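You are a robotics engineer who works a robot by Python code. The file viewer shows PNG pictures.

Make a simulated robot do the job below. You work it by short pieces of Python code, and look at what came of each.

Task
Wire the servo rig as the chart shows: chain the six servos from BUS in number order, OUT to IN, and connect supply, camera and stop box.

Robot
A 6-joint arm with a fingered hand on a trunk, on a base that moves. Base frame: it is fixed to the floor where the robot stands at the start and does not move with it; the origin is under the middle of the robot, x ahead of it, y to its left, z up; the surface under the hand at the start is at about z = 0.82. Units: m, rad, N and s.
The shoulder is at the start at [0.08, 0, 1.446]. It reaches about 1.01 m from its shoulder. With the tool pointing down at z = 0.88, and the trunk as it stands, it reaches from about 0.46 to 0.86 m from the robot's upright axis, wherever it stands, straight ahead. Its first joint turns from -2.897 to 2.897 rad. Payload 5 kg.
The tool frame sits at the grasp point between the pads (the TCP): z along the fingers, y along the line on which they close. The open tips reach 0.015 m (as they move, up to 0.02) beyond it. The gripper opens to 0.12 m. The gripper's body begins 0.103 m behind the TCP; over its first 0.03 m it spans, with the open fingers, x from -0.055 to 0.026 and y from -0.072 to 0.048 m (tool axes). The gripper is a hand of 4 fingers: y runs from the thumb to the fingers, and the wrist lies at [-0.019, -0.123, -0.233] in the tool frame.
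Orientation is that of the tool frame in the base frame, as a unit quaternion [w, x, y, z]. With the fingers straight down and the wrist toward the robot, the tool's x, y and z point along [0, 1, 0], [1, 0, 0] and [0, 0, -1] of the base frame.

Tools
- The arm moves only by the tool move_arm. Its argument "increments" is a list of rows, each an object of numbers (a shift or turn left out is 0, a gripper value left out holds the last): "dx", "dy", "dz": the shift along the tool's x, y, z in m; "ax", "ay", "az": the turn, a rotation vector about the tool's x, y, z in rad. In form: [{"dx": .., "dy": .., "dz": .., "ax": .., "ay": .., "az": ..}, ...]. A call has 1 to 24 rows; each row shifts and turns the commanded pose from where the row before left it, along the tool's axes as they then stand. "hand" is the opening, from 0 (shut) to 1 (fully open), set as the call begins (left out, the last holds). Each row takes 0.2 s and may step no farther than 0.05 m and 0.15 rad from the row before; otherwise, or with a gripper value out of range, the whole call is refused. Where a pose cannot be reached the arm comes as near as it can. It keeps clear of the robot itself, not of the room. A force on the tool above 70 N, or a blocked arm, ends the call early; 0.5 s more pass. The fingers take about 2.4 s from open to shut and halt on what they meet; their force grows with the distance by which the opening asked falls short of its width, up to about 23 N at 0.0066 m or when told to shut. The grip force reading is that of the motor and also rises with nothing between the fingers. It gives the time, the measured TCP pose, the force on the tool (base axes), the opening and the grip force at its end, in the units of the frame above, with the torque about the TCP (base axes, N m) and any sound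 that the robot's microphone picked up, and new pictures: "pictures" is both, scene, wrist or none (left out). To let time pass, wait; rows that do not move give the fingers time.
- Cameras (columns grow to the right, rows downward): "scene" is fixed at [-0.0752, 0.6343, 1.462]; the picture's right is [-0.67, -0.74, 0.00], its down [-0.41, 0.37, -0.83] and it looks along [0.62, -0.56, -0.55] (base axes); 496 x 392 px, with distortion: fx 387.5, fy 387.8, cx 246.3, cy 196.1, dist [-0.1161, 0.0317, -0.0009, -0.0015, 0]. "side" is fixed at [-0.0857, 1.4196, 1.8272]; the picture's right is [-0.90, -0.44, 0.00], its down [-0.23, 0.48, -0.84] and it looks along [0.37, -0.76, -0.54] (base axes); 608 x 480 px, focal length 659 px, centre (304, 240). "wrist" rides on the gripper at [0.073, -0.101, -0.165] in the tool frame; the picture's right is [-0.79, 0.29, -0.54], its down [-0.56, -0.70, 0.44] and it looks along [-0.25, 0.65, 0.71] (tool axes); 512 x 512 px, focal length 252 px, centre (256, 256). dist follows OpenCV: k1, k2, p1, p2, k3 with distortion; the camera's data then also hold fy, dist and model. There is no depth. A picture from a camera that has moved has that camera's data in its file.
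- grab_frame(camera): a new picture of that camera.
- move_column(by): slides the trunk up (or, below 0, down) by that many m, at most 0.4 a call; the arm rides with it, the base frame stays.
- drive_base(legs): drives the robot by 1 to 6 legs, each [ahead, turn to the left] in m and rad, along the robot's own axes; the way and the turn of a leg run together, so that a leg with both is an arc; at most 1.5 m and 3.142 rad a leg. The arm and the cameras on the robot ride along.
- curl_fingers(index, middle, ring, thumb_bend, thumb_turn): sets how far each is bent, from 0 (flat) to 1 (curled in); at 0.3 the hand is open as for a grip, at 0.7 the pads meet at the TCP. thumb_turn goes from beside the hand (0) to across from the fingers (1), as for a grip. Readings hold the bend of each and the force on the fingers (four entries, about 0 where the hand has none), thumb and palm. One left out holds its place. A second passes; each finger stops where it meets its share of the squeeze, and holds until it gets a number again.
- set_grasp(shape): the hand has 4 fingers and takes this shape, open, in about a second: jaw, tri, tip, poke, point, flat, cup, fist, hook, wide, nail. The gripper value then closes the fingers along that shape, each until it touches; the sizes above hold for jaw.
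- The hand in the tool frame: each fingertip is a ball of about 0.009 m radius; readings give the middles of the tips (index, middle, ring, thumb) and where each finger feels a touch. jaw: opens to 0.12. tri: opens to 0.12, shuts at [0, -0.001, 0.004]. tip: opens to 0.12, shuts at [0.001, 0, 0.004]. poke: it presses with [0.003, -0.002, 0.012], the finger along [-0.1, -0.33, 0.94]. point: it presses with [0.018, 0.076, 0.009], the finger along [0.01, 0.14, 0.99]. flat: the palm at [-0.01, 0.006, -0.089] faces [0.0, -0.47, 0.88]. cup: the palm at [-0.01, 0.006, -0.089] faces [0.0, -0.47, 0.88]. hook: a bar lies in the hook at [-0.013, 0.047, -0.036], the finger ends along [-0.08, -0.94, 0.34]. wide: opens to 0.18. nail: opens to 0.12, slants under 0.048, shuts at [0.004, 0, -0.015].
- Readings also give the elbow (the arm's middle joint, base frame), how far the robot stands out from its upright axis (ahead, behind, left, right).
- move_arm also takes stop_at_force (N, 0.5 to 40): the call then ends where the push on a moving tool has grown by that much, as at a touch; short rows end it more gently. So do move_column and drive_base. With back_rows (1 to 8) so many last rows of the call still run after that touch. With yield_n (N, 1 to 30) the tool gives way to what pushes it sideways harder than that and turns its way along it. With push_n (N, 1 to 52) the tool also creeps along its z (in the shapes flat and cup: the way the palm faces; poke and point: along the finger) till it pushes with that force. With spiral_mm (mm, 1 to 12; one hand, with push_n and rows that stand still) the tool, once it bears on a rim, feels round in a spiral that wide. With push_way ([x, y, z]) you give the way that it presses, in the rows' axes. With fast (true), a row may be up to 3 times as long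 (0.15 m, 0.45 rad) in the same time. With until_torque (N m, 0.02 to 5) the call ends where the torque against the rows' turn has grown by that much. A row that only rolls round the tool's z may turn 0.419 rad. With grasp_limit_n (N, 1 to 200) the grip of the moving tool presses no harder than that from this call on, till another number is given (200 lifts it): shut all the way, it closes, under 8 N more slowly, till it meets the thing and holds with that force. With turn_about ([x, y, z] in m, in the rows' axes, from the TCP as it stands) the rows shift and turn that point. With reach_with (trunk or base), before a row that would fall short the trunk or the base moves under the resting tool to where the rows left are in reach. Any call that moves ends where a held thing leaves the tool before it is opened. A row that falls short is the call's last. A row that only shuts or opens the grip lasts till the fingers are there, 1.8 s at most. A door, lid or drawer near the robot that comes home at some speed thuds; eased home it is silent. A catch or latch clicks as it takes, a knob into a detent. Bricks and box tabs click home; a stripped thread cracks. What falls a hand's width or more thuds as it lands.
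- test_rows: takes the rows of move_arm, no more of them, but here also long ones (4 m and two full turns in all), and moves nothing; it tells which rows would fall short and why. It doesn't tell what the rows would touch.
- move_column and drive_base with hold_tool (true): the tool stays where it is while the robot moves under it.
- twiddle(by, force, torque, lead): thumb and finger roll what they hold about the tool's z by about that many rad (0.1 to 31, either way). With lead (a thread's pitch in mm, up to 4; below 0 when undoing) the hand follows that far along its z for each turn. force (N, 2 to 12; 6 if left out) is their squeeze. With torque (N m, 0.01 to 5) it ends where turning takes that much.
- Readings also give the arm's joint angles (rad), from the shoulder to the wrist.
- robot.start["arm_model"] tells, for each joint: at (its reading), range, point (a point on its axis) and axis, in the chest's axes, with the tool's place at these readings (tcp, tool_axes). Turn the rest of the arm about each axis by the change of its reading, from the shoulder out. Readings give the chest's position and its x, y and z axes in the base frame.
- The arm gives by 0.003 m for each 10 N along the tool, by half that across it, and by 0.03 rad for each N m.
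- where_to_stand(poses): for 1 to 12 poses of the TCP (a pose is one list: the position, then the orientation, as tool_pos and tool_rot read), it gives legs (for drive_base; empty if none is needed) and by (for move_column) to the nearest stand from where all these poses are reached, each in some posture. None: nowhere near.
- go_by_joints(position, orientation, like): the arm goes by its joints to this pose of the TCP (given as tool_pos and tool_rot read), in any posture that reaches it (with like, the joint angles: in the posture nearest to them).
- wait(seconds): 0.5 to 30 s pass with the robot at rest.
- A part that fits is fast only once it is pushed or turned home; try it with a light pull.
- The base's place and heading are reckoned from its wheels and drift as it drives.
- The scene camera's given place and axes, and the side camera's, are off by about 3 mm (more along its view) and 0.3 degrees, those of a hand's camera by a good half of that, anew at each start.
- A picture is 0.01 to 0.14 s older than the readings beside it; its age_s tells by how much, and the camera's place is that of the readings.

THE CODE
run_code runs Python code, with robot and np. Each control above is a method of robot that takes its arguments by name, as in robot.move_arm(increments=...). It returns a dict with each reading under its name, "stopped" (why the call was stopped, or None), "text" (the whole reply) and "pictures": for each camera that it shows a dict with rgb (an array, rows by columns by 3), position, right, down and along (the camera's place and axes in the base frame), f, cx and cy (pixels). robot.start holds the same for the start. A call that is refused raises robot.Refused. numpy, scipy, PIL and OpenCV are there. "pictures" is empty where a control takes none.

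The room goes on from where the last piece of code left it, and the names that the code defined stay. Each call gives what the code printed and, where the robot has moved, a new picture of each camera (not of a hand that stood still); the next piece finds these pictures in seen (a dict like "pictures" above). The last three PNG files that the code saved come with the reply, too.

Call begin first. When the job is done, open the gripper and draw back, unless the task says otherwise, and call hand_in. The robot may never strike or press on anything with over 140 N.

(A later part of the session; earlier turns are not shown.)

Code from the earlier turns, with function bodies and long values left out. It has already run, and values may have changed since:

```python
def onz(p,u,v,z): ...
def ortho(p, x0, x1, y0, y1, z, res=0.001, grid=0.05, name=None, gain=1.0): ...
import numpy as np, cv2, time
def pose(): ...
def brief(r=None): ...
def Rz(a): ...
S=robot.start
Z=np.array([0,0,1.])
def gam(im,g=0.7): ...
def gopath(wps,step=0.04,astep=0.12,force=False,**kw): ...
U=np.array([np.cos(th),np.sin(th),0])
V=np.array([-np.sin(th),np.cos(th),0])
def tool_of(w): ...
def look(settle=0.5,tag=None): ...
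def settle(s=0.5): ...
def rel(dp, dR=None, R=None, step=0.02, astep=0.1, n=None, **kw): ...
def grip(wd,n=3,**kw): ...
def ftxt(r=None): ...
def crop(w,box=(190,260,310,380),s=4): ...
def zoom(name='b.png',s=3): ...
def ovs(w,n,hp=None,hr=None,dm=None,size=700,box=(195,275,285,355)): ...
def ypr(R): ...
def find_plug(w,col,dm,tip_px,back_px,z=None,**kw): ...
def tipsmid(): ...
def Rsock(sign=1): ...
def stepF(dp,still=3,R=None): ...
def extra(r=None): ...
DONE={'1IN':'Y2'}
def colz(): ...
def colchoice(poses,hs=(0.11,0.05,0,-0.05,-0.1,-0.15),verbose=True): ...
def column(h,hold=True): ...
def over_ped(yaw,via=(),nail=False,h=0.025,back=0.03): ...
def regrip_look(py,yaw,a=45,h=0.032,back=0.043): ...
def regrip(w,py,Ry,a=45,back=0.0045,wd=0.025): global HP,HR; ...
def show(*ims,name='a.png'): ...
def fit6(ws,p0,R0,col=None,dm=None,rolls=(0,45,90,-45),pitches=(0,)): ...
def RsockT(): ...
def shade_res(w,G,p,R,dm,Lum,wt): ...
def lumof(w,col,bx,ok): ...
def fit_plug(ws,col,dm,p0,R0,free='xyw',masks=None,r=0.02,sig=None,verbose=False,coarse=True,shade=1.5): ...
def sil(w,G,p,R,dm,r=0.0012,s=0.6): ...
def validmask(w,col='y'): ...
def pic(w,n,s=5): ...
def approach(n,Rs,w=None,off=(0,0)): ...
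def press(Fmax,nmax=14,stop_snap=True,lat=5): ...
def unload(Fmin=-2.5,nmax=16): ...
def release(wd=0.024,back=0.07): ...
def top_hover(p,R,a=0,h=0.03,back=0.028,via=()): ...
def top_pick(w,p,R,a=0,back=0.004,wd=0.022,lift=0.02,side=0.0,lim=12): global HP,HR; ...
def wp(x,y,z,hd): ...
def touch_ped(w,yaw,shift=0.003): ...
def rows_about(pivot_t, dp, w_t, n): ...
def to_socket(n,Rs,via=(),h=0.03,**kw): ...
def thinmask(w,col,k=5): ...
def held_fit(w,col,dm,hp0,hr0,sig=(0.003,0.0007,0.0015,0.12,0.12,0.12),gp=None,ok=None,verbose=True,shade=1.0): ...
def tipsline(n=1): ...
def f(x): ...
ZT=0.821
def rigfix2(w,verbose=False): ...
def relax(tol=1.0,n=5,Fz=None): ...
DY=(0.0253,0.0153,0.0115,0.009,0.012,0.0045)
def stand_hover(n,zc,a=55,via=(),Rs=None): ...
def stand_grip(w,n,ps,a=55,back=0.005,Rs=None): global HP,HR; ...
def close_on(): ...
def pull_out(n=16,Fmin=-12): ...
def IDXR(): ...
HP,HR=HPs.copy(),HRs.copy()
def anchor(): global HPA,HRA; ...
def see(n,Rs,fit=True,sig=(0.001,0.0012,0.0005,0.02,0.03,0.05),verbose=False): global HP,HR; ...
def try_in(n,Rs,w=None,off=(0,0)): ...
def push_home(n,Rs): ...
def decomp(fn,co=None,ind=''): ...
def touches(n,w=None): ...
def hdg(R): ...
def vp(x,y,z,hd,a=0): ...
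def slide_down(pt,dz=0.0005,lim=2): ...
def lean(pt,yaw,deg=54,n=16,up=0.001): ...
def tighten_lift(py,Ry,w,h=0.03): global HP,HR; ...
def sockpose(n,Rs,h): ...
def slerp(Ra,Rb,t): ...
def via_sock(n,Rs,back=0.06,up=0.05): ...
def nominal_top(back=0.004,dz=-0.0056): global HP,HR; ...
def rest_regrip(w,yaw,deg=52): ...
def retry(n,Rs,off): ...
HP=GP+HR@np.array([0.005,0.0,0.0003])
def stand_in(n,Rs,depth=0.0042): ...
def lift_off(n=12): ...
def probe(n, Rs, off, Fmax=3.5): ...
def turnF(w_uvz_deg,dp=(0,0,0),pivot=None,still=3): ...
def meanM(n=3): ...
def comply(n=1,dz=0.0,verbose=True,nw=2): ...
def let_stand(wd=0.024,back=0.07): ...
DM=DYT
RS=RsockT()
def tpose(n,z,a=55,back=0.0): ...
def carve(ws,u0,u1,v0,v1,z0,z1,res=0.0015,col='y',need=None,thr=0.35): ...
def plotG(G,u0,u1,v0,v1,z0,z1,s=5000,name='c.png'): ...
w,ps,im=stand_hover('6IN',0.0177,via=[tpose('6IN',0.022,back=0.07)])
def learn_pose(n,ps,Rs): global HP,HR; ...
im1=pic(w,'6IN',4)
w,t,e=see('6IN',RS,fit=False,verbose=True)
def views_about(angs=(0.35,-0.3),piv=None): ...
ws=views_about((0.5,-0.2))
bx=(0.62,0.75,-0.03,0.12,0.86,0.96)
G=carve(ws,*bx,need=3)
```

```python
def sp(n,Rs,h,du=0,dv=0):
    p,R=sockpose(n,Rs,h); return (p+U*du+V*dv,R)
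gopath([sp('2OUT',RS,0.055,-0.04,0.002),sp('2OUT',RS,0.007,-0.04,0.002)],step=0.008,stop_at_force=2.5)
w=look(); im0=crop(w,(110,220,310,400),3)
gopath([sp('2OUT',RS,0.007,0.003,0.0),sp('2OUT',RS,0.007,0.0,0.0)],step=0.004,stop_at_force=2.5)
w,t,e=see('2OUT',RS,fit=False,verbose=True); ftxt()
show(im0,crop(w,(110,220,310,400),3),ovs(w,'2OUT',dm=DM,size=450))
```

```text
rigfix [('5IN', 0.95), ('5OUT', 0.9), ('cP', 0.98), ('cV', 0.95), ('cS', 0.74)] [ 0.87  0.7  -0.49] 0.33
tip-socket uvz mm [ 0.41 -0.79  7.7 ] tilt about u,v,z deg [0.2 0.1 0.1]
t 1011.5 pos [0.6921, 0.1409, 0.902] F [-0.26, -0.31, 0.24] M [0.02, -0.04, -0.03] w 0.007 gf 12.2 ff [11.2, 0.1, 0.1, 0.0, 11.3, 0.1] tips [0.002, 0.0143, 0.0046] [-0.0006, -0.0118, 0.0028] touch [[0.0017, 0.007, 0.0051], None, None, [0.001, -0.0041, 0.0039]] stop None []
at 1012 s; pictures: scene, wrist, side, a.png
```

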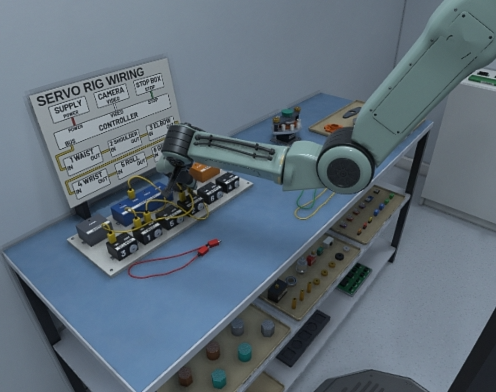

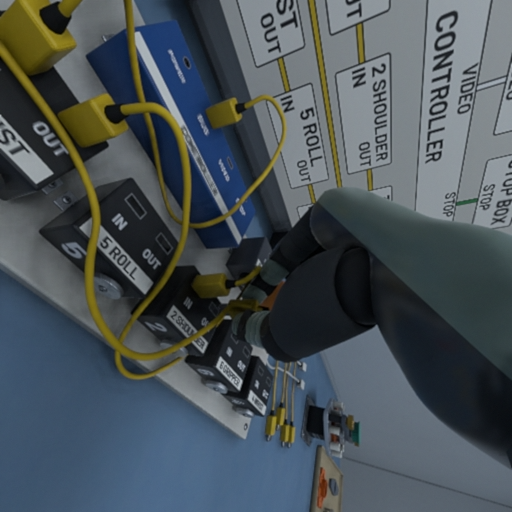

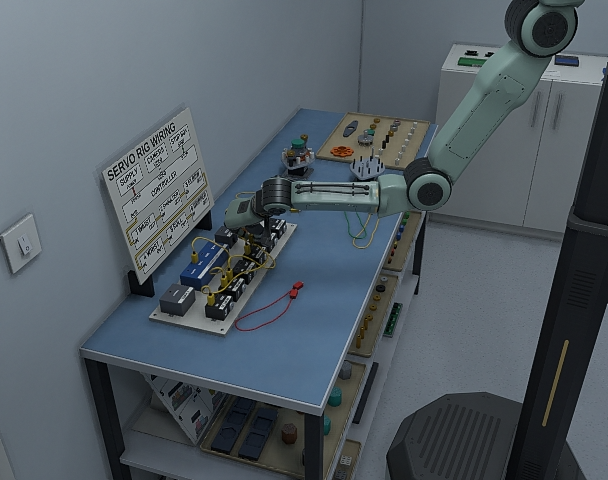

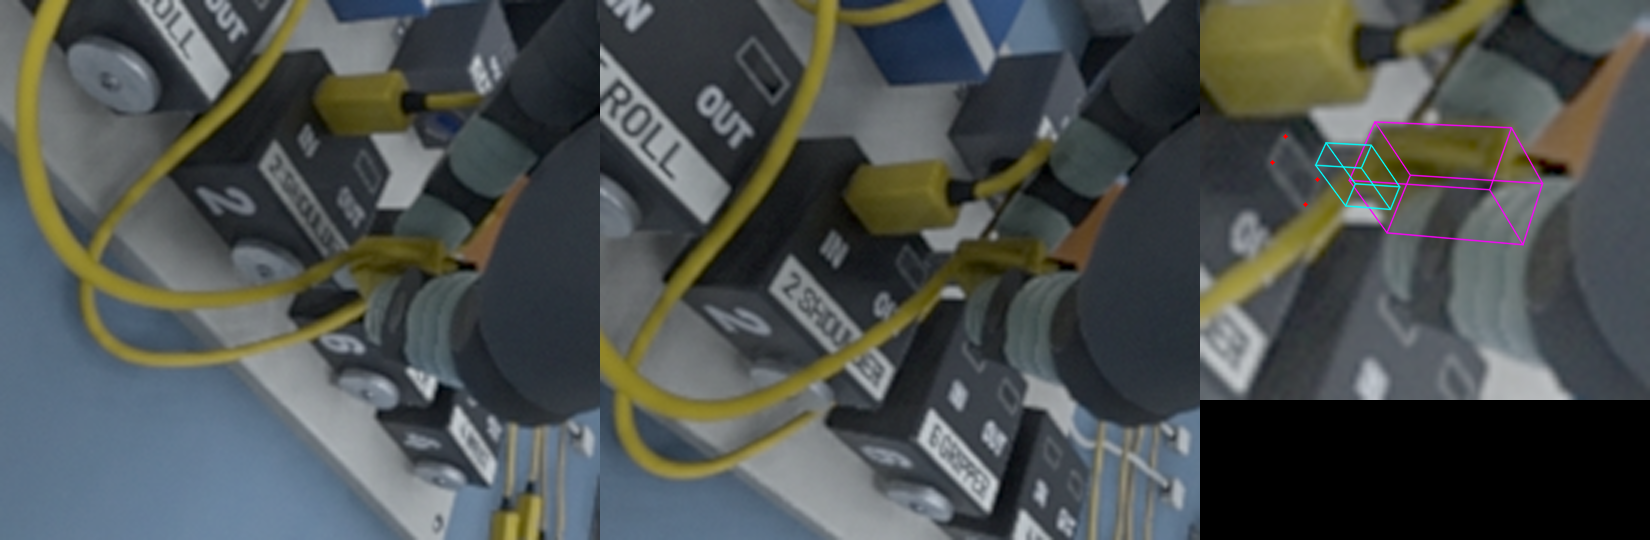

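```python
def probe(n,Rs,off=(0,0),Fmax=4.5,fit=True):
    w,t,e=see(n,Rs,fit=False); o=U*off[0]+V*off[1]
    rel(np.array([-t[0],-t[1],0.0025-t[2]])+o); w,t,e=see(n,Rs,fit=False)
    for k_ in range(2):
        if np.linalg.norm((t-o)[:2])>0.0004:
            rel(np.array([-t[0],-t[1],0])+o); w,t,e=see(n,Rs,fit=False)
    im1=pic(w,n,4); z=t[2]*1000; log=[]
    for i in range(12):
        F=stepF([0,0,-0.001]); z-=1; log.append((z,F[2],F[0],F[1]))
        if F[2]>Fmax: break
    print(' '.join('%.1f:%.1f(%.1f,%.1f)'%l for l in log))
    w,t,e=see(n,Rs,fit=fit)
    return w,t,F,np.hstack([im1,pic(w,n,4)])
w,t,F,im=probe('2OUT',RS,fit=False); ftxt(); print(*[x_.round(3) for x_ in meanM()]); show(im)
```

```text
tip-socket uvz mm [ 0.48 -0.75  7.74] tilt about u,v,z deg [0.2 0.1 0.1]
tip-socket uvz mm [-0.11  0.04  2.51] tilt about u,v,z deg [0.3 0.1 0.1]
1.5:0.4(-0.4,-0.2) 0.5:0.7(-0.7,-0.6) -0.5:1.9(0.6,-0.5) -1.5:2.3(0.0,-0.7) -2.5:3.8(0.2,-0.8) -3.5:5.0(0.1,-0.7)
tip-socket uvz mm [-0.16  0.94 -1.91] tilt about u,v,z deg [ 0.2 -0.1  0.2]
t 1019.0 pos [0.6923, 0.1429, 0.8924] F [0.59, -0.4, 4.97] M [0.03, -0.02, 0.0] w 0.0071 gf 11.8 ff [11.8, 0.0, 0.1, 0.0, 11.3, 0.0] tips [0.002, 0.0143, 0.0046] [-0.0006, -0.0118, 0.0028] touch [[0.0025, 0.0084, 0.0052], None, None, [-0.0001, -0.0042, 0.0035]] stop None []
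[ 0.32  -0.53   4.427] [ 0.013 -0.009 -0.001]
at 1021 s; pictures: scene, wrist, side, a.png
```

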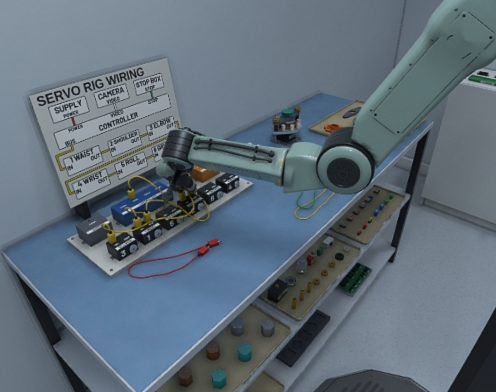

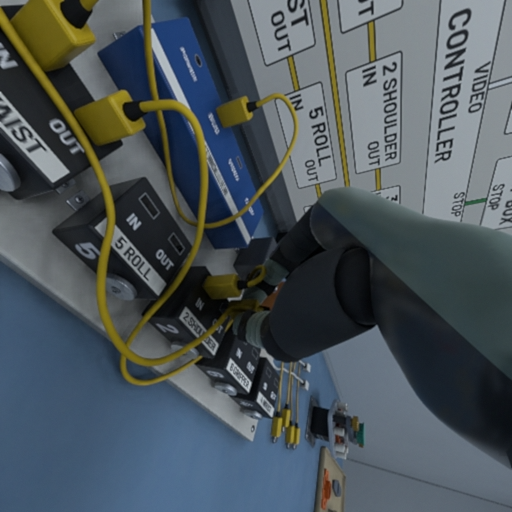

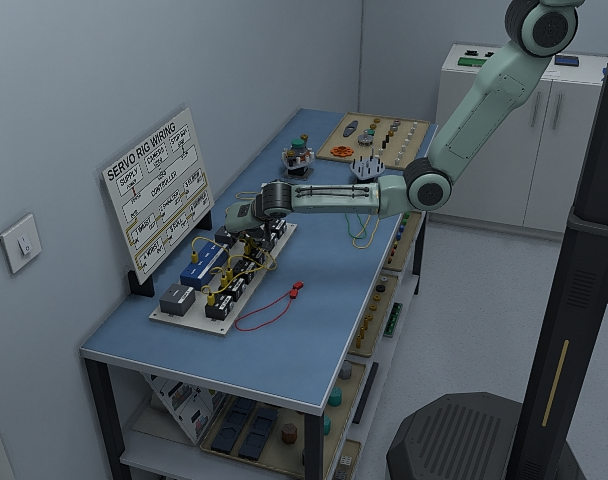

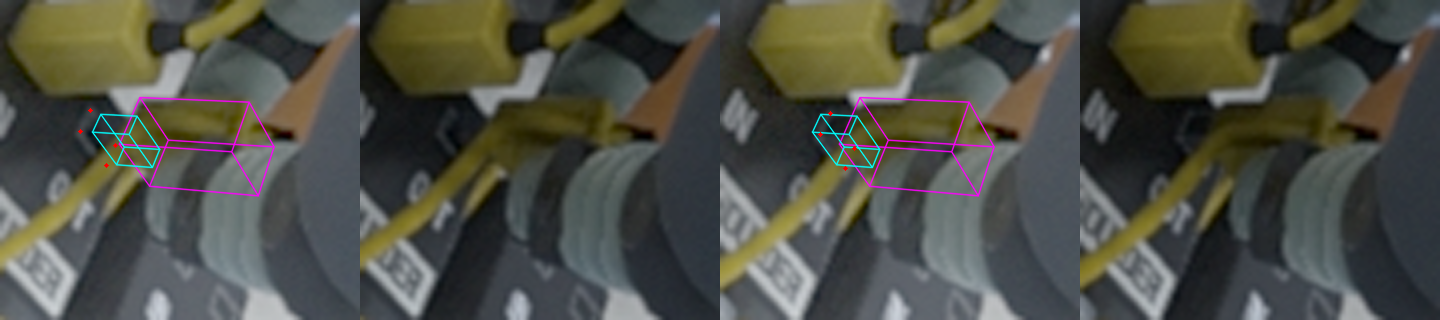

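```python
def drive_home(n,Rs,Fmax=14,nmax=16):
    log=[]; sn=False; F=np.zeros(3)
    for i in range(nmax):
        if F[2]>8.0 or np.hypot(F[0],F[1])>1.8:
            F,sn=comply(1,-0.0007)
        else:
            F=stepF([0,0,-0.001]); sn=any('snap' in l for l in extra())
        log.append('%.1f/%.1f'%(F[2],S['tool_pos'][2]*1000%100))
        if sn or F[2]>Fmax or S['stopped']: break
    print('drive',' '.join(log),'SNAP' if sn else 'NO SNAP')
    if not sn:
        w,t,e=see(n,Rs,fit=False); return False,pic(w,n,4)
    F,_=press(11,nmax=4,stop_snap=False); w,t,e=see(n,Rs,fit=False)
    F=unload(Fmin=-1.8)
    return F[2]<-1.8,pic(w,n,4)
ok_,im=drive_home('2OUT',RS); ftxt(); print(ok_); show(im)
```

```text
F [ 0.5 -0.8  7.7] M [ 0.02  -0.018 -0.006] turn [ 0.4 -0.3 -0. ] -> [-0.2 -0.6  8.2] []
F [-0.3 -0.2  8.2] M [-0.003 -0.03  -0.029] turn [-0.  -0.9 -1.7] -> [ 0.4 -0.3  8.4] []
F [ 0.4 -0.8  8.2] M [ 0.037 -0.012 -0.015] turn [ 1.2 -0.  -0.7] -> [ 1.  -0.5  8. ] []
F [ 0.5 -0.7  8.4] M [-0.019 -0.022 -0.005] turn [-0.4 -0.5 -0. ] -> [ 0.4 -0.6  8.9] []
F [ 0.3 -0.8  9.4] M [ 0.021 -0.021  0.   ] turn [ 0.4 -0.4  0. ] -> [ 0.9 -0.4  9.3] []
F [ 0.7 -0.2  9.1] M [ 0.009 -0.003  0.014] turn [ 0.  -0.   0.6] -> [ 0.1 -0.4  9.6] []
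F [ 0.  -0.7  9.6] M [-0.02  -0.038 -0.019] turn [-0.4 -1.3 -1. ] -> [ 0.5 -0.8  7.9] ['heard: snap']
drive 6.0/92.1 6.5/92.0 8.1/92.4 8.2/91.2 8.4/90.8 8.1/90.7 8.9/90.2 9.3/88.8 9.6/88.6 7.9/85.4 SNAP
press 7.5/85.3 9.2/84.9 9.8/86.0 11.3/85.8 F [-0.9  1.  11.3]
tip-socket uvz mm [ 0.59  1.56 -9.67] tilt about u,v,z deg [ 1.4 -3.7 -2.5]
pull 10.3/85.8 8.0/86.0 8.2/86.0 6.9/86.1 4.8/86.3 3.5/86.2 3.4/86.2 1.1/85.0 -1.5/85.4 -4.2/87.1 F [ 0.4  0.7 -4.2]
t 1051.0 pos [0.6885, 0.1407, 0.8871] F [0.27, 0.7, -4.16] M [0.04, 0.03, 0.02] w 0.0073 gf 12.0 ff [11.3, 0.0, 0.0, 0.1, 11.3, 0.0] tips [0.002, 0.0143, 0.0046] [0.0015, -0.0118, 0.003] touch [[0.0024, 0.0072, 0.0048], None, None, [0.0016, -0.005, 0.0045]] stop None []
True
at 1051 s; pictures: scene, wrist, side, a.png
```

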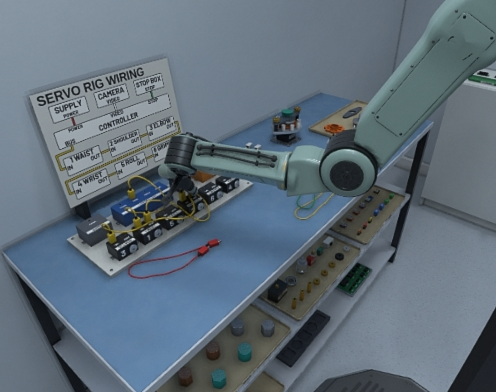

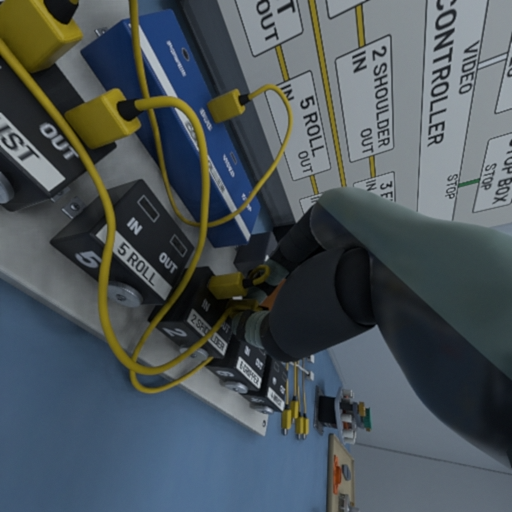

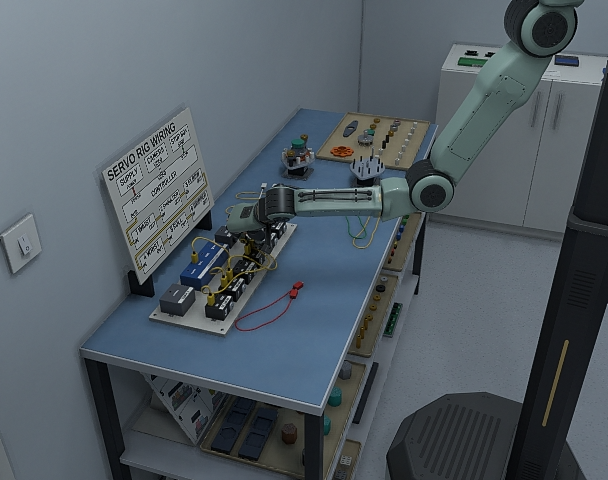

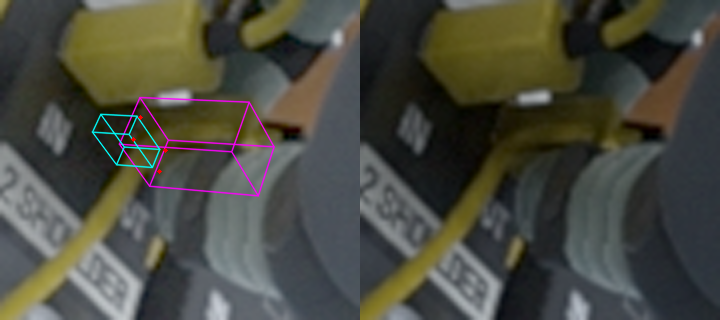

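```python
def comply(n=1,dz=0.0,verbose=True,nw=3):
    for i in range(n):
        F,M=meanM(nw)
        db=lambda x_,d: np.sign(x_)*max(0,abs(x_)-d)
        a=[np.clip(db(M[0],0.022)*50,-2,2),np.clip(db(M[1],0.022)*50,-2,2),np.clip(db(M[2],0.012)*85,-3,3)]
        dp=U*np.clip(db(F[0],0.4)*0.0003,-0.0007,0.0007)+V*np.clip(db(F[1],0.4)*0.0003,-0.0007,0.0007)+Z*dz
        F2=turnF(a,dp); ex=extra()
        if verbose: print('F',F.round(1),'M',M.round(3),'turn',np.round(a,1),'->',F2.round(1),ex)
    return F2,any('snap' in l for l in ex)
DONE['2OUT']='Y1'
release(wd=0.02); r=rel(Z*0.05,step=0.01,stop_at_force=3); ftxt()
gopath([vp(0.6,0.05,1.0,90,10),vp(0.58,-0.1,0.97,80,0)])
w=look(); show(cv2.resize(gam(w['rgb']),None,fx=2,fy=2,interpolation=cv2.INTER_CUBIC)); zoom()
```

```text
t 1059.7 pos [0.6829, 0.1802, 1.004] F [-0.5, 0.5, 0.2] M [-0.03, 0.01, -0.01] w 0.0205 gf 0.0 ff [0.0, 0.1, 0.0, 0.1, 0.0, 0.0] tips [0.0008, 0.0202, 0.0052] [0.0007, -0.0201, 0.003] touch None stop None []
at 1063 s; pictures: scene, wrist, side, a.png, b.png
```

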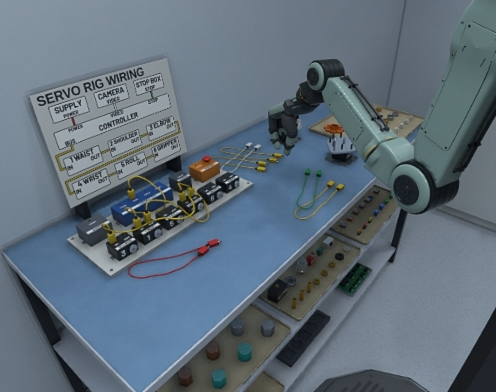

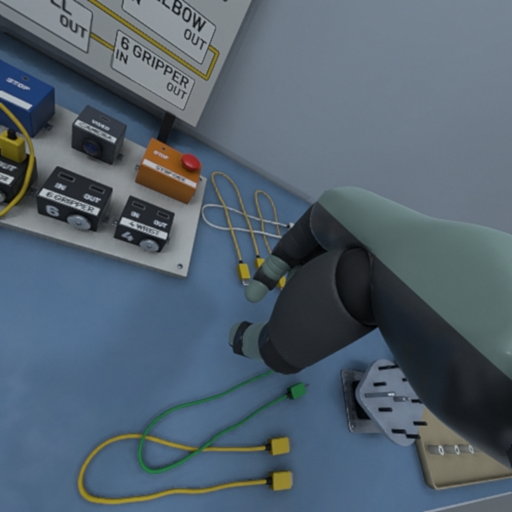

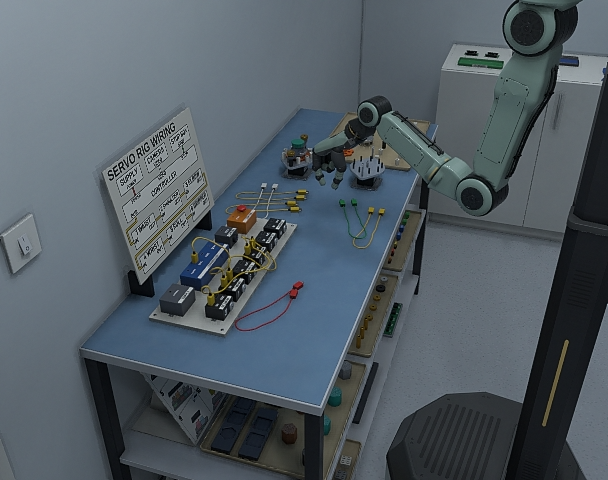

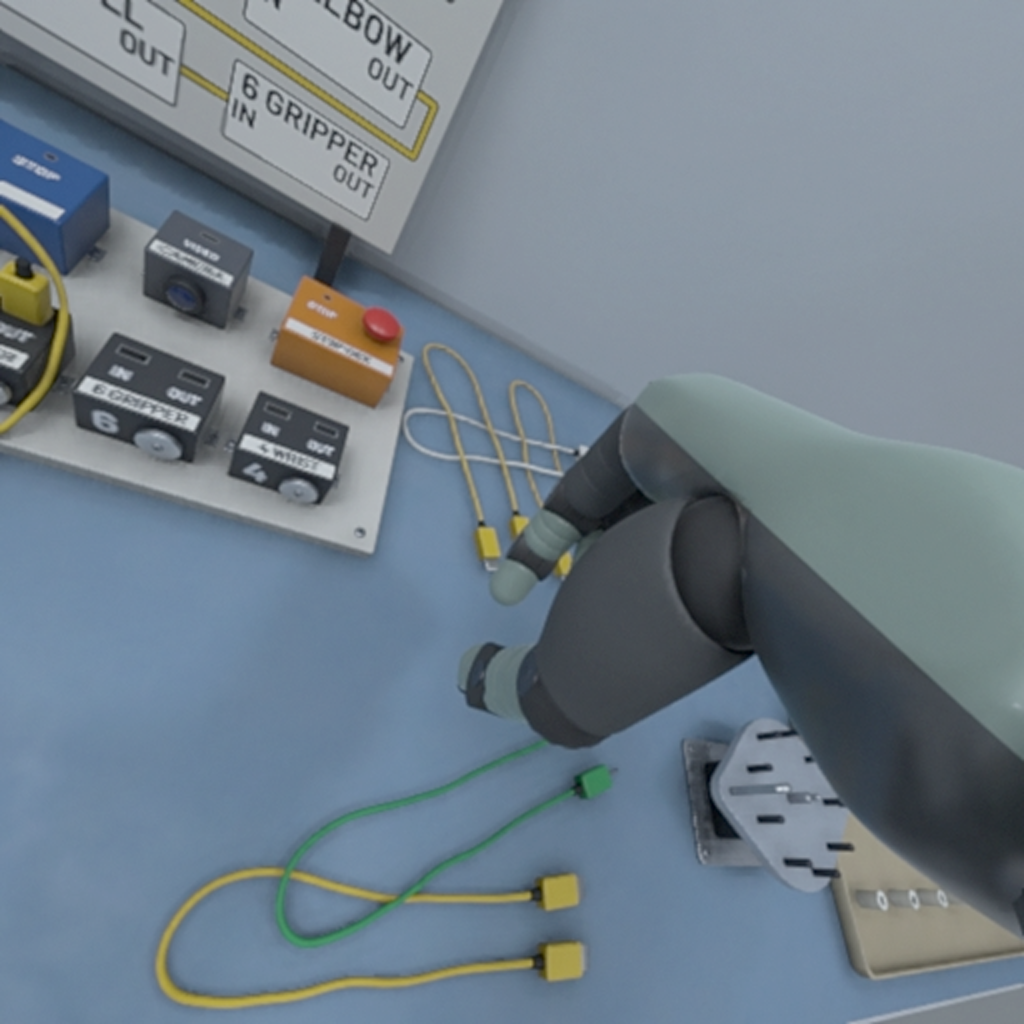

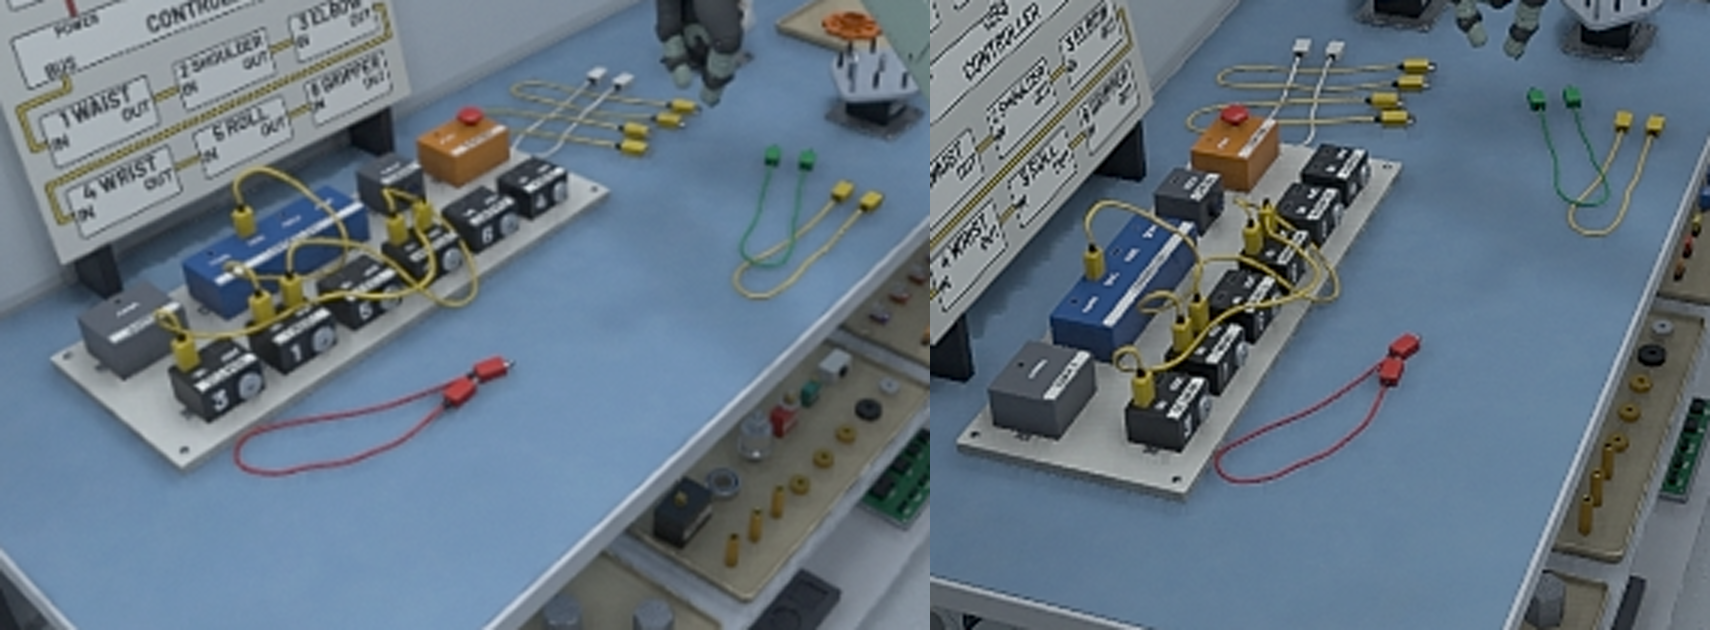

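```python
def plen(w,pts,s=2,z=0.823):
    X=np.array([onz(w,a_/s,b_/s,z) for a_,b_ in pts]); return np.linalg.norm(np.diff(X,axis=0),axis=1).sum(),X[0].round(3),X[-1].round(3)
print('Y4',plen(w,[(538,893),(400,898),(340,888),(280,873),(220,882),(175,920),(162,965),(180,995),(230,1003),(290,997),(340,984),(400,981),(460,971),(535,963)]))
print('Y5',plen(w,[(480,522),(465,470),(450,415),(432,380),(427,355),(440,346),(462,362),(482,405),(500,460),(515,512)]))
gopath([vp(0.66,-0.12,0.97,80,0),vp(0.72,-0.28,0.97,75,0)])
w=look(); show(cv2.resize(gam(w['rgb']),None,fx=2,fy=2,interpolation=cv2.INTER_CUBIC))
ortho(w,0.55,1.0,-0.38,0.02,0.824,0.0005,name='b.png',gain=1.3)
```

```text
Y4 (np.float64(0.4087744172962999), array([ 0.497, -0.237,  0.823]), array([ 0.465, -0.239,  0.823]))
Y5 (np.float64(0.38896286447343253), array([ 0.732, -0.146,  0.823]), array([ 0.759, -0.176,  0.823]))
at 1065 s; pictures: scene, wrist, side, a.png, b.png
```

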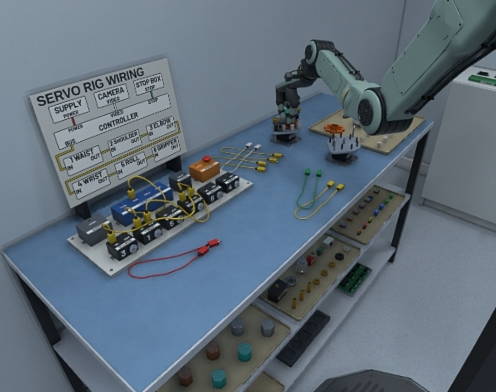

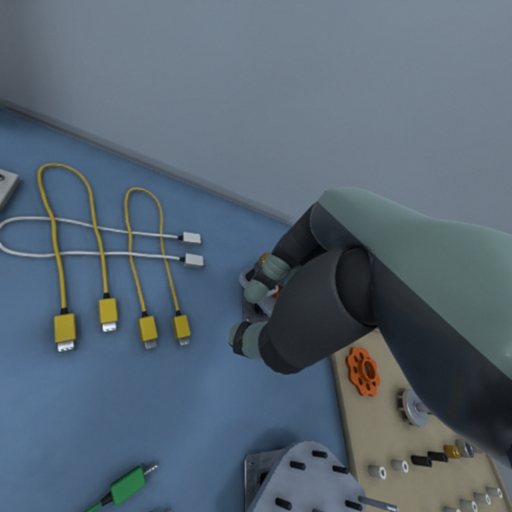

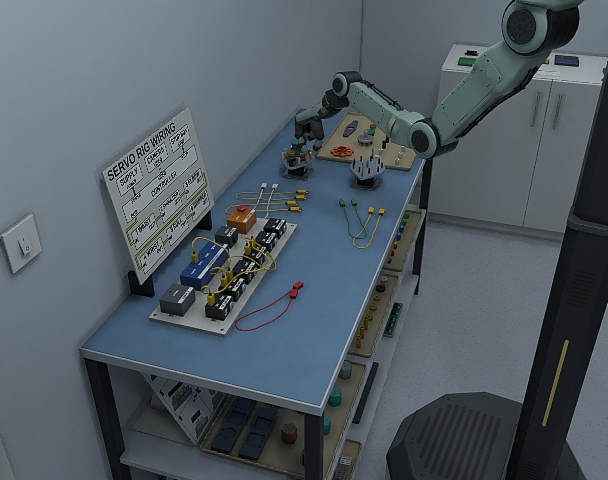

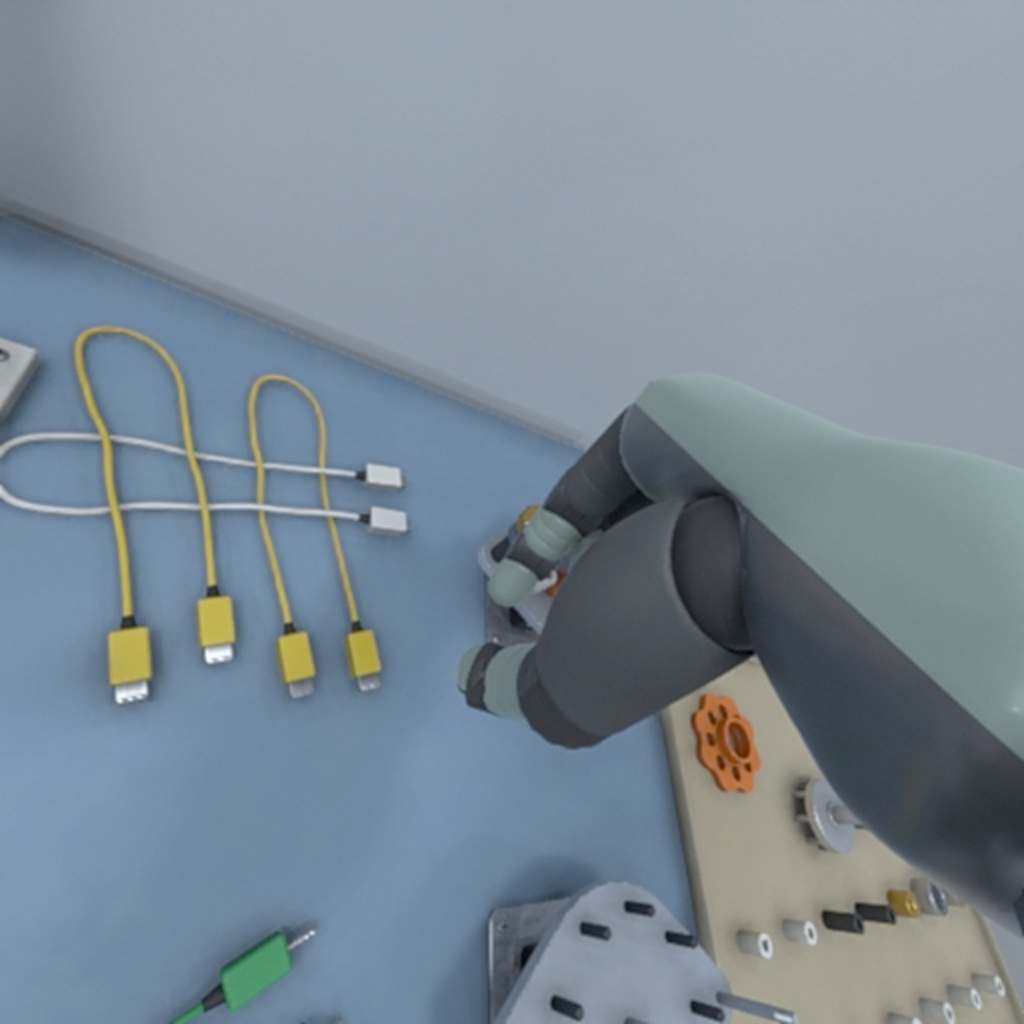

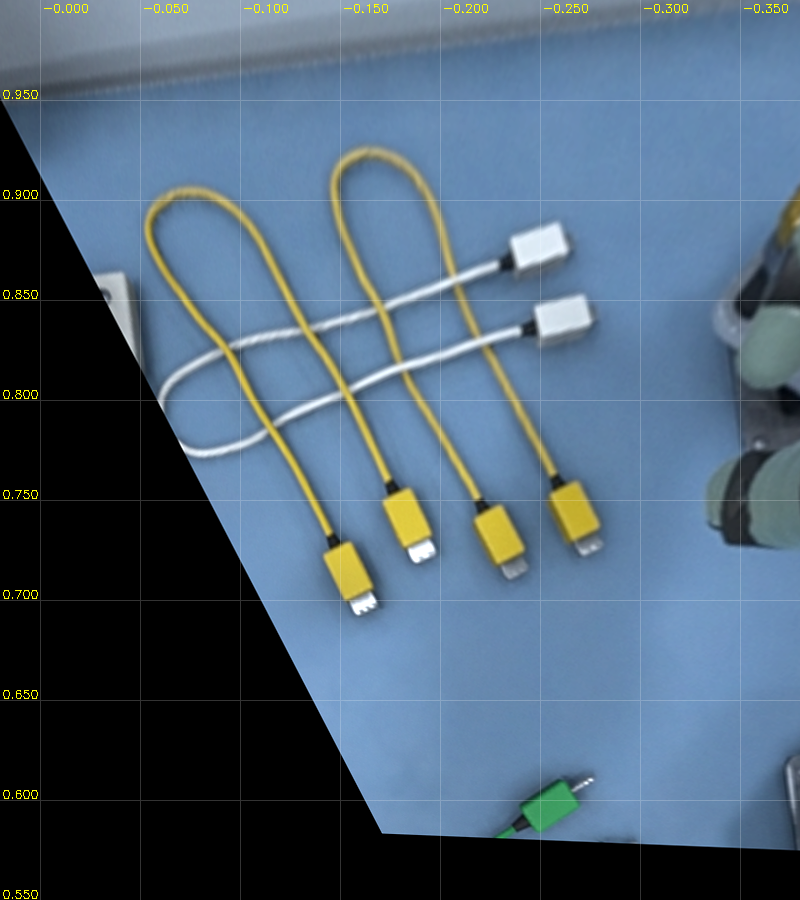

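```python
DM=DY; RS=Rsock(); COL='y'; GLIM=14
p0,R0,c=find_plug(w,'y',DY,(66,347),(64,313)); print(p0,ypr(R0),c)
pB,RB,c=find_plug(w,'y',DY,(109,328),(107,298)); print(pB,ypr(RB),c)
hd=ypr(R0)[0]%360
h=colchoice([vp(p0[0],p0[1],0.831,hd),vp(p0[0]+0.025,p0[1]+0.01,0.86,hd),vp(0.6,-0.08,0.85,160)],hs=(0.05,0.02,0,-0.03,-0.06,-0.1,-0.14))
print(h)
```

```text
[ 0.7134 -0.1543  0.8267] [-153.5162   -0.        0.    ] 18.226818090776796
[ 0.7397 -0.1834  0.8267] [-154.9032   -0.        0.    ] 12.855880194645188
0.05 [-2.7  -2.78  0.44]
0.02 [-2.36 -2.47  0.37]
0 [-2.15 -2.28  0.32]
-0.03 [-1.85 -2.01  0.25]
-0.06 [-1.58 -1.76  0.19]
-0.1 [-1.24 -1.46  0.11]
-0.14 [-0.95 -1.21  0.03]
-0.14
at 1065 s; pictures: none, as the robot has not moved
```

```python
for a_ in (-10,-20,-30):
    print('lean',a_); colchoice([vp(p0[0],p0[1],0.831,hd,a_),vp(p0[0]+0.025,p0[1]+0.01,0.86,hd,a_),vp(0.735,-0.23,0.831,205,a_),vp(0.53,0.195,0.84,86,a_)],hs=(0.05,0,-0.05,-0.1,-0.15))
print('flip'); colchoice([vp(p0[0],p0[1],0.831,hd-180),vp(0.58,-0.05,0.831,0),vp(0.58,-0.05,0.831,180),vp(0.845,-0.262,0.831,110),vp(0.875,-0.25,0.831,110)],hs=(0.05,0,-0.05,-0.1,-0.15))
```

```text
lean -10
0.05 [-2.16 -2.22 -3.13  0.32]
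0 [-1.6  -1.7  -2.58  0.32]
-0.05 [-1.09 -1.24 -2.1   0.35]
-0.1 [-0.65 -0.85 -1.68  0.36]
-0.15 [-0.28 -0.52 -1.33  0.02]
lean -20
0.05 [-1.75 -1.77 -2.74  0.39]
0 [-1.15 -1.22 -2.17  0.39]
-0.05 [-0.63 -0.74 -1.67  0.4 ]
-0.1 [-0.16 -0.32 -1.22  0.33]
-0.15 [ 0.12  0.14 -0.85 -0.  ]
lean -30
0.05 [-1.48 -1.46 -2.49  0.46]
0 [-0.85 -0.88 -1.89  0.45]
-0.05 [-0.29 -0.36 -1.35  0.38]
-0.1 [ 0.24  0.18 -0.88  0.28]
-0.15 [ 0.12  0.14 -0.48 -0.  ]
flip
0.05 [ 0.55  0.36  0.35 -2.63 -3.14]
0 [ 0.75  0.24  0.21 -1.97 -2.48]
-0.05 [ 0.62  0.13  0.1  -1.4  -1.91]
-0.1 [ 0.51  0.02 -0.11 -0.91 -1.42]
-0.15 [ 0.4  -0.77 -1.03 -0.51 -1.02]
at 1065 s; pictures: none, as the robot has not moved
```

```python
column(0.02)
R0f=R0@Rz(np.pi)
w,p1,R1,im=top_hover(p0,R0f,via=[vp(0.69,-0.2,0.92,40)])
w,im2=top_pick(w,p1,R1,back=0.0)
show(im,im2); brief()
```

```text
plug [ 0.7129 -0.1537  0.8267] [26.5 -0.   0. ] moved 0.8 cost 23
plug centre from pinch (mm, plug axes) [ 0.5 -0.1 -4.9] pinch height 10.7 ff [0.5, 0.0, 0.0, 0.1, 0.0, 0.0]
t 1081.8 pos [0.7139, -0.1533, 0.8538] F [-0.14, -0.03, -0.02] M [0.02, -0.01, -0.01] w 0.0125 gf 11.9 ff [11.0, 0.1, 0.0, 0.1, 11.0, 0.0] tips [0.0021, 0.015, 0.0049] [0.0002, -0.0149, 0.003] touch [[0.0019, 0.0086, 0.0052], None, None, [0.0004, -0.007, 0.0031]] stop None []
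held mm [ 0.07 -0.27  0.14] deg [ 0.6 -0.1 -0.5] cost 85
t 1081.8 pos [0.7139, -0.1533, 0.8538] F [-0.4, -0.6, 0.2] M [0.02, -0.01, -0.01] w 0.0125 gf 11.9 ff [11.0, 0.1, 0.0, 0.1, 11.0, 0.0] q [0.093, 0.49, 0.0, 1.07, -0.572, -1.243, 1.114] stop None
at 1082 s; pictures: scene, wrist, side, a.png
```

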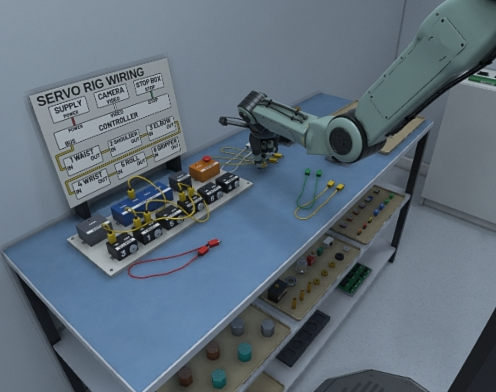

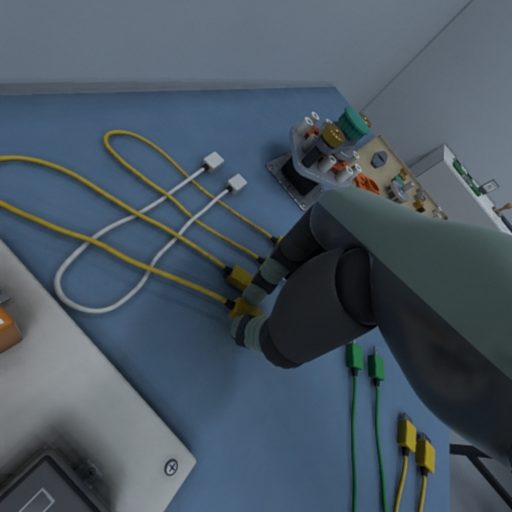

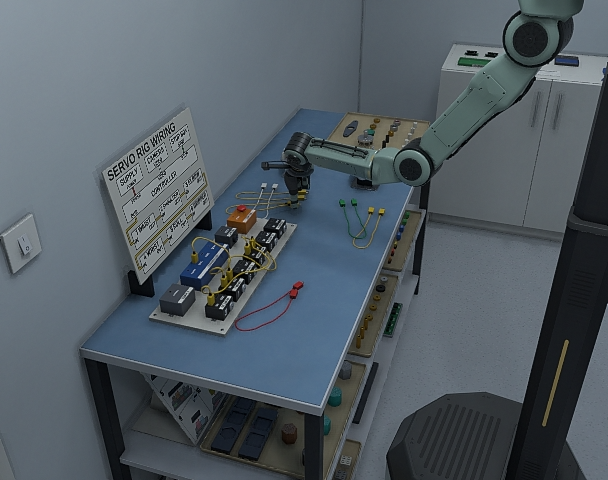

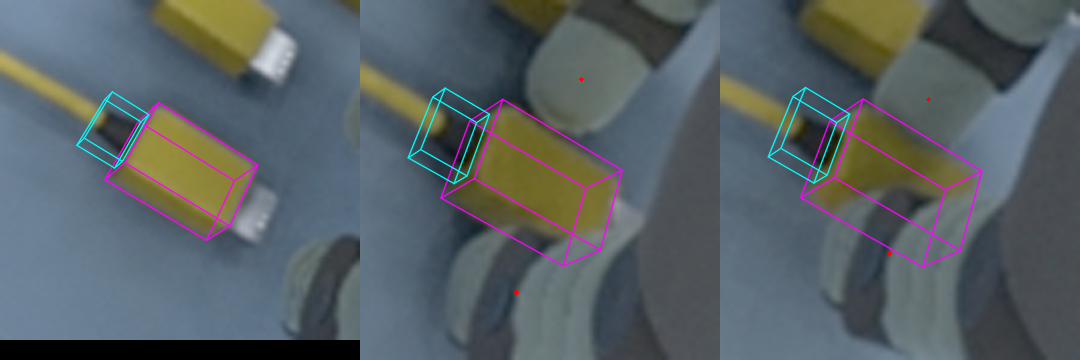

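```python
def lay_down(wd=0.024,up=0.035):
    p,R=pose(); zc=(p+R@HP)[2]; dz=zc-(ZT+DM[2]/2)
    if dz>0.006: rel([0,0,-(dz-0.004)],step=0.004,stop_at_force=3)
    settle(); rel([0,0,-0.008],step=0.001,stop_at_force=2)
    p,R=pose(); c=p+R@HP; Rp=R@HR
    grip(wd,4); rel([0,0,up],step=0.006); return c,Rp
gopath([wp(0.65,-0.135,0.842,15),wp(0.59,-0.06,0.842,-15)],step=0.015,astep=0.08,stop_at_force=3)
c,Rp=lay_down(up=0.06); print(c,ypr(Rp))
w=look(); im0=cv2.resize(gam(w['rgb']),None,fx=1.2,fy=1.2)
p0=np.array([c[0],c[1],ZT+0.00575]); R0=Rz(np.radians(ypr(Rp)[0]+180))
w,p1,R1,im=top_hover(p0,R0,via=[vp(0.58,-0.06,0.91,30),vp(0.58,-0.06,0.91,90),vp(0.59,-0.06,0.90,150)])
show(im0,im,cv2.resize(gam(w['rgb']),None,fx=1.2,fy=1.2)); brief()
```

```text
[ 0.5891 -0.06    0.8271] [-14.9372  -0.1381   0.1924]
plug [ 0.5878 -0.0617  0.8267] [166.2  -0.    0. ] moved 2.1 cost 33
t 1104.2 pos [0.6178, -0.0673, 0.859] F [-0.1, -0.3, -0.1] M [-0.01, -0.02, 0.04] w 0.0251 gf 0.2 ff [0.1, 0.1, 0.1, 0.0, 0.1, 0.0] q [0.349, 0.468, 0.0, 1.122, 0.646, -1.637, -1.623] stop None
at 1104 s; pictures: scene, wrist, side, a.png
```

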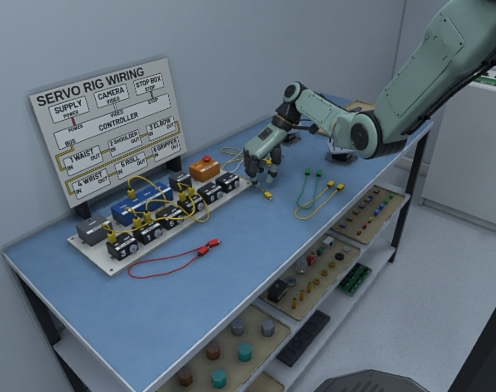

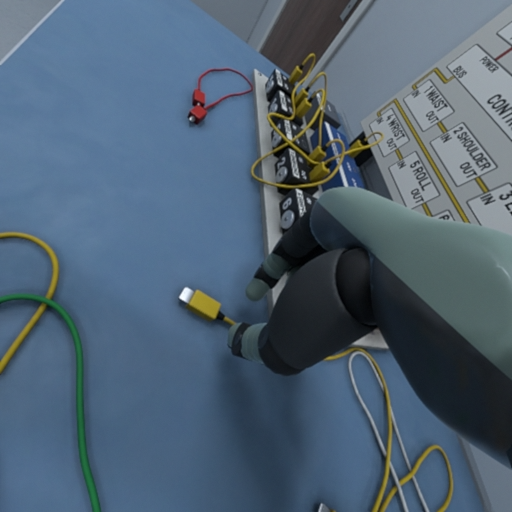

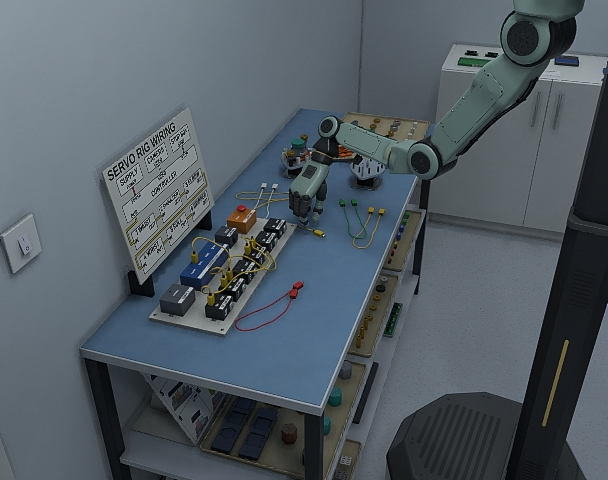

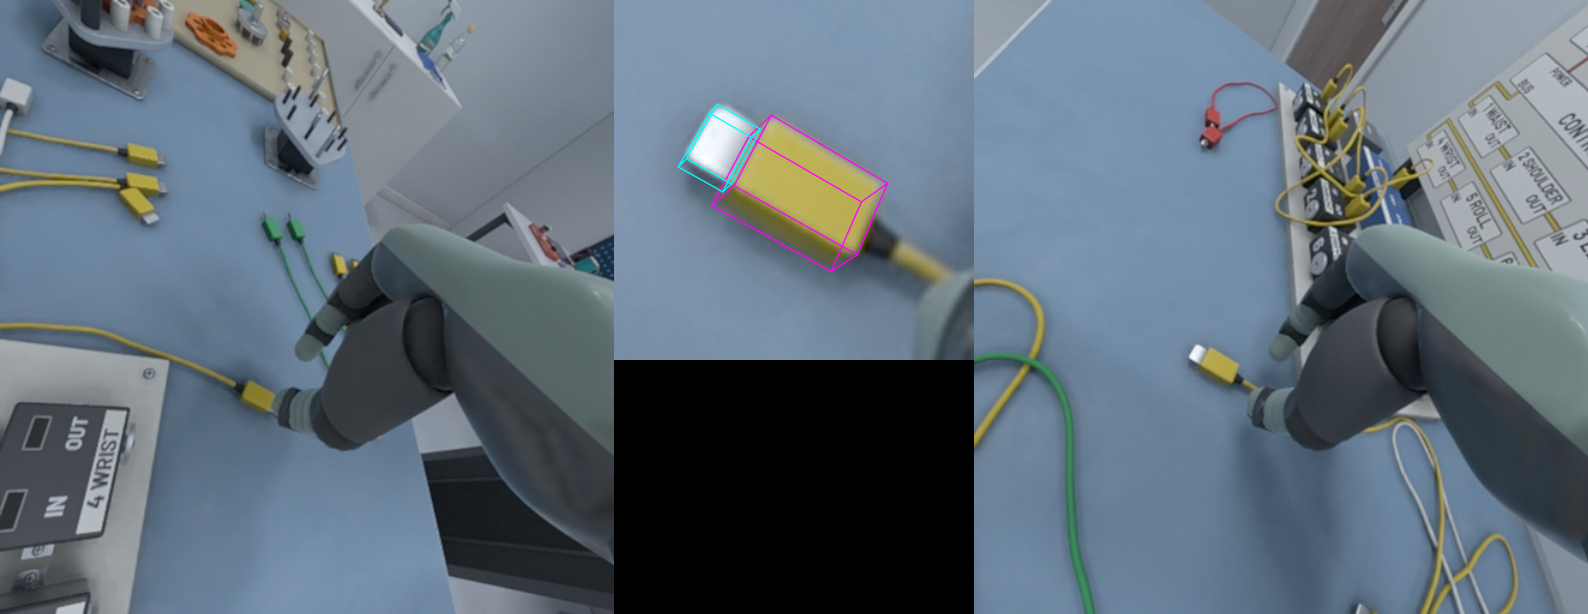

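```python
w,im=top_pick(w,p1,R1)
assert S['gripper_width']>0.005
yaw=np.radians(86)
gopath([wp(0.545,-0.02,0.848,140),wp(0.52,0.07,0.85,105)],step=0.015,astep=0.08,stop_at_force=3)
w,im1=over_ped(yaw,h=0.02)
ftxt()
show(im,im1); zoom()
```

```text
plug centre from pinch (mm, plug axes) [ 3.6 -3.7 -4.6] pinch height 10.3 ff [0.0, 0.0, 0.1, 0.0, 0.0, 0.0]
t 1115.4 pos [0.5913, -0.0615, 0.8536] F [0.06, -0.22, 0.0] M [0.01, 0.01, 0.0] w 0.012 gf 11.5 ff [10.7, 0.1, 0.0, 0.0, 10.7, 0.0] tips [0.003, 0.0152, 0.005] [0.0007, -0.0133, 0.003] touch [[0.0024, 0.0086, 0.0051], None, None, [0.0014, -0.0068, 0.0039]] stop None []
held mm [ 0.31 -0.45  0.28] deg [ -0.6  -5.  -13.1] cost 88
held mm [ 0.51  0.21 -0.04] deg [-1.9 -0.6 -2. ] cost 78
ped [0.5282 0.1962 0.8268] -103.7 moved 4.2 mm cost 26
t 1124.0 pos [0.5291, 0.1576, 0.8684] F [0.29, -0.23, -0.24] M [0.01, 0.0, 0.01] w 0.0108 gf 12.0 ff [11.4, 0.1, 0.0, 0.0, 11.4, 0.0] tips [0.003, 0.0152, 0.005] [0.0012, -0.0141, 0.0042] touch [[0.0013, 0.0097, 0.0054], None, None, [0.0011, -0.0064, 0.0048]] stop None []
at 1124 s; pictures: scene, wrist, side, a.png, b.png
```

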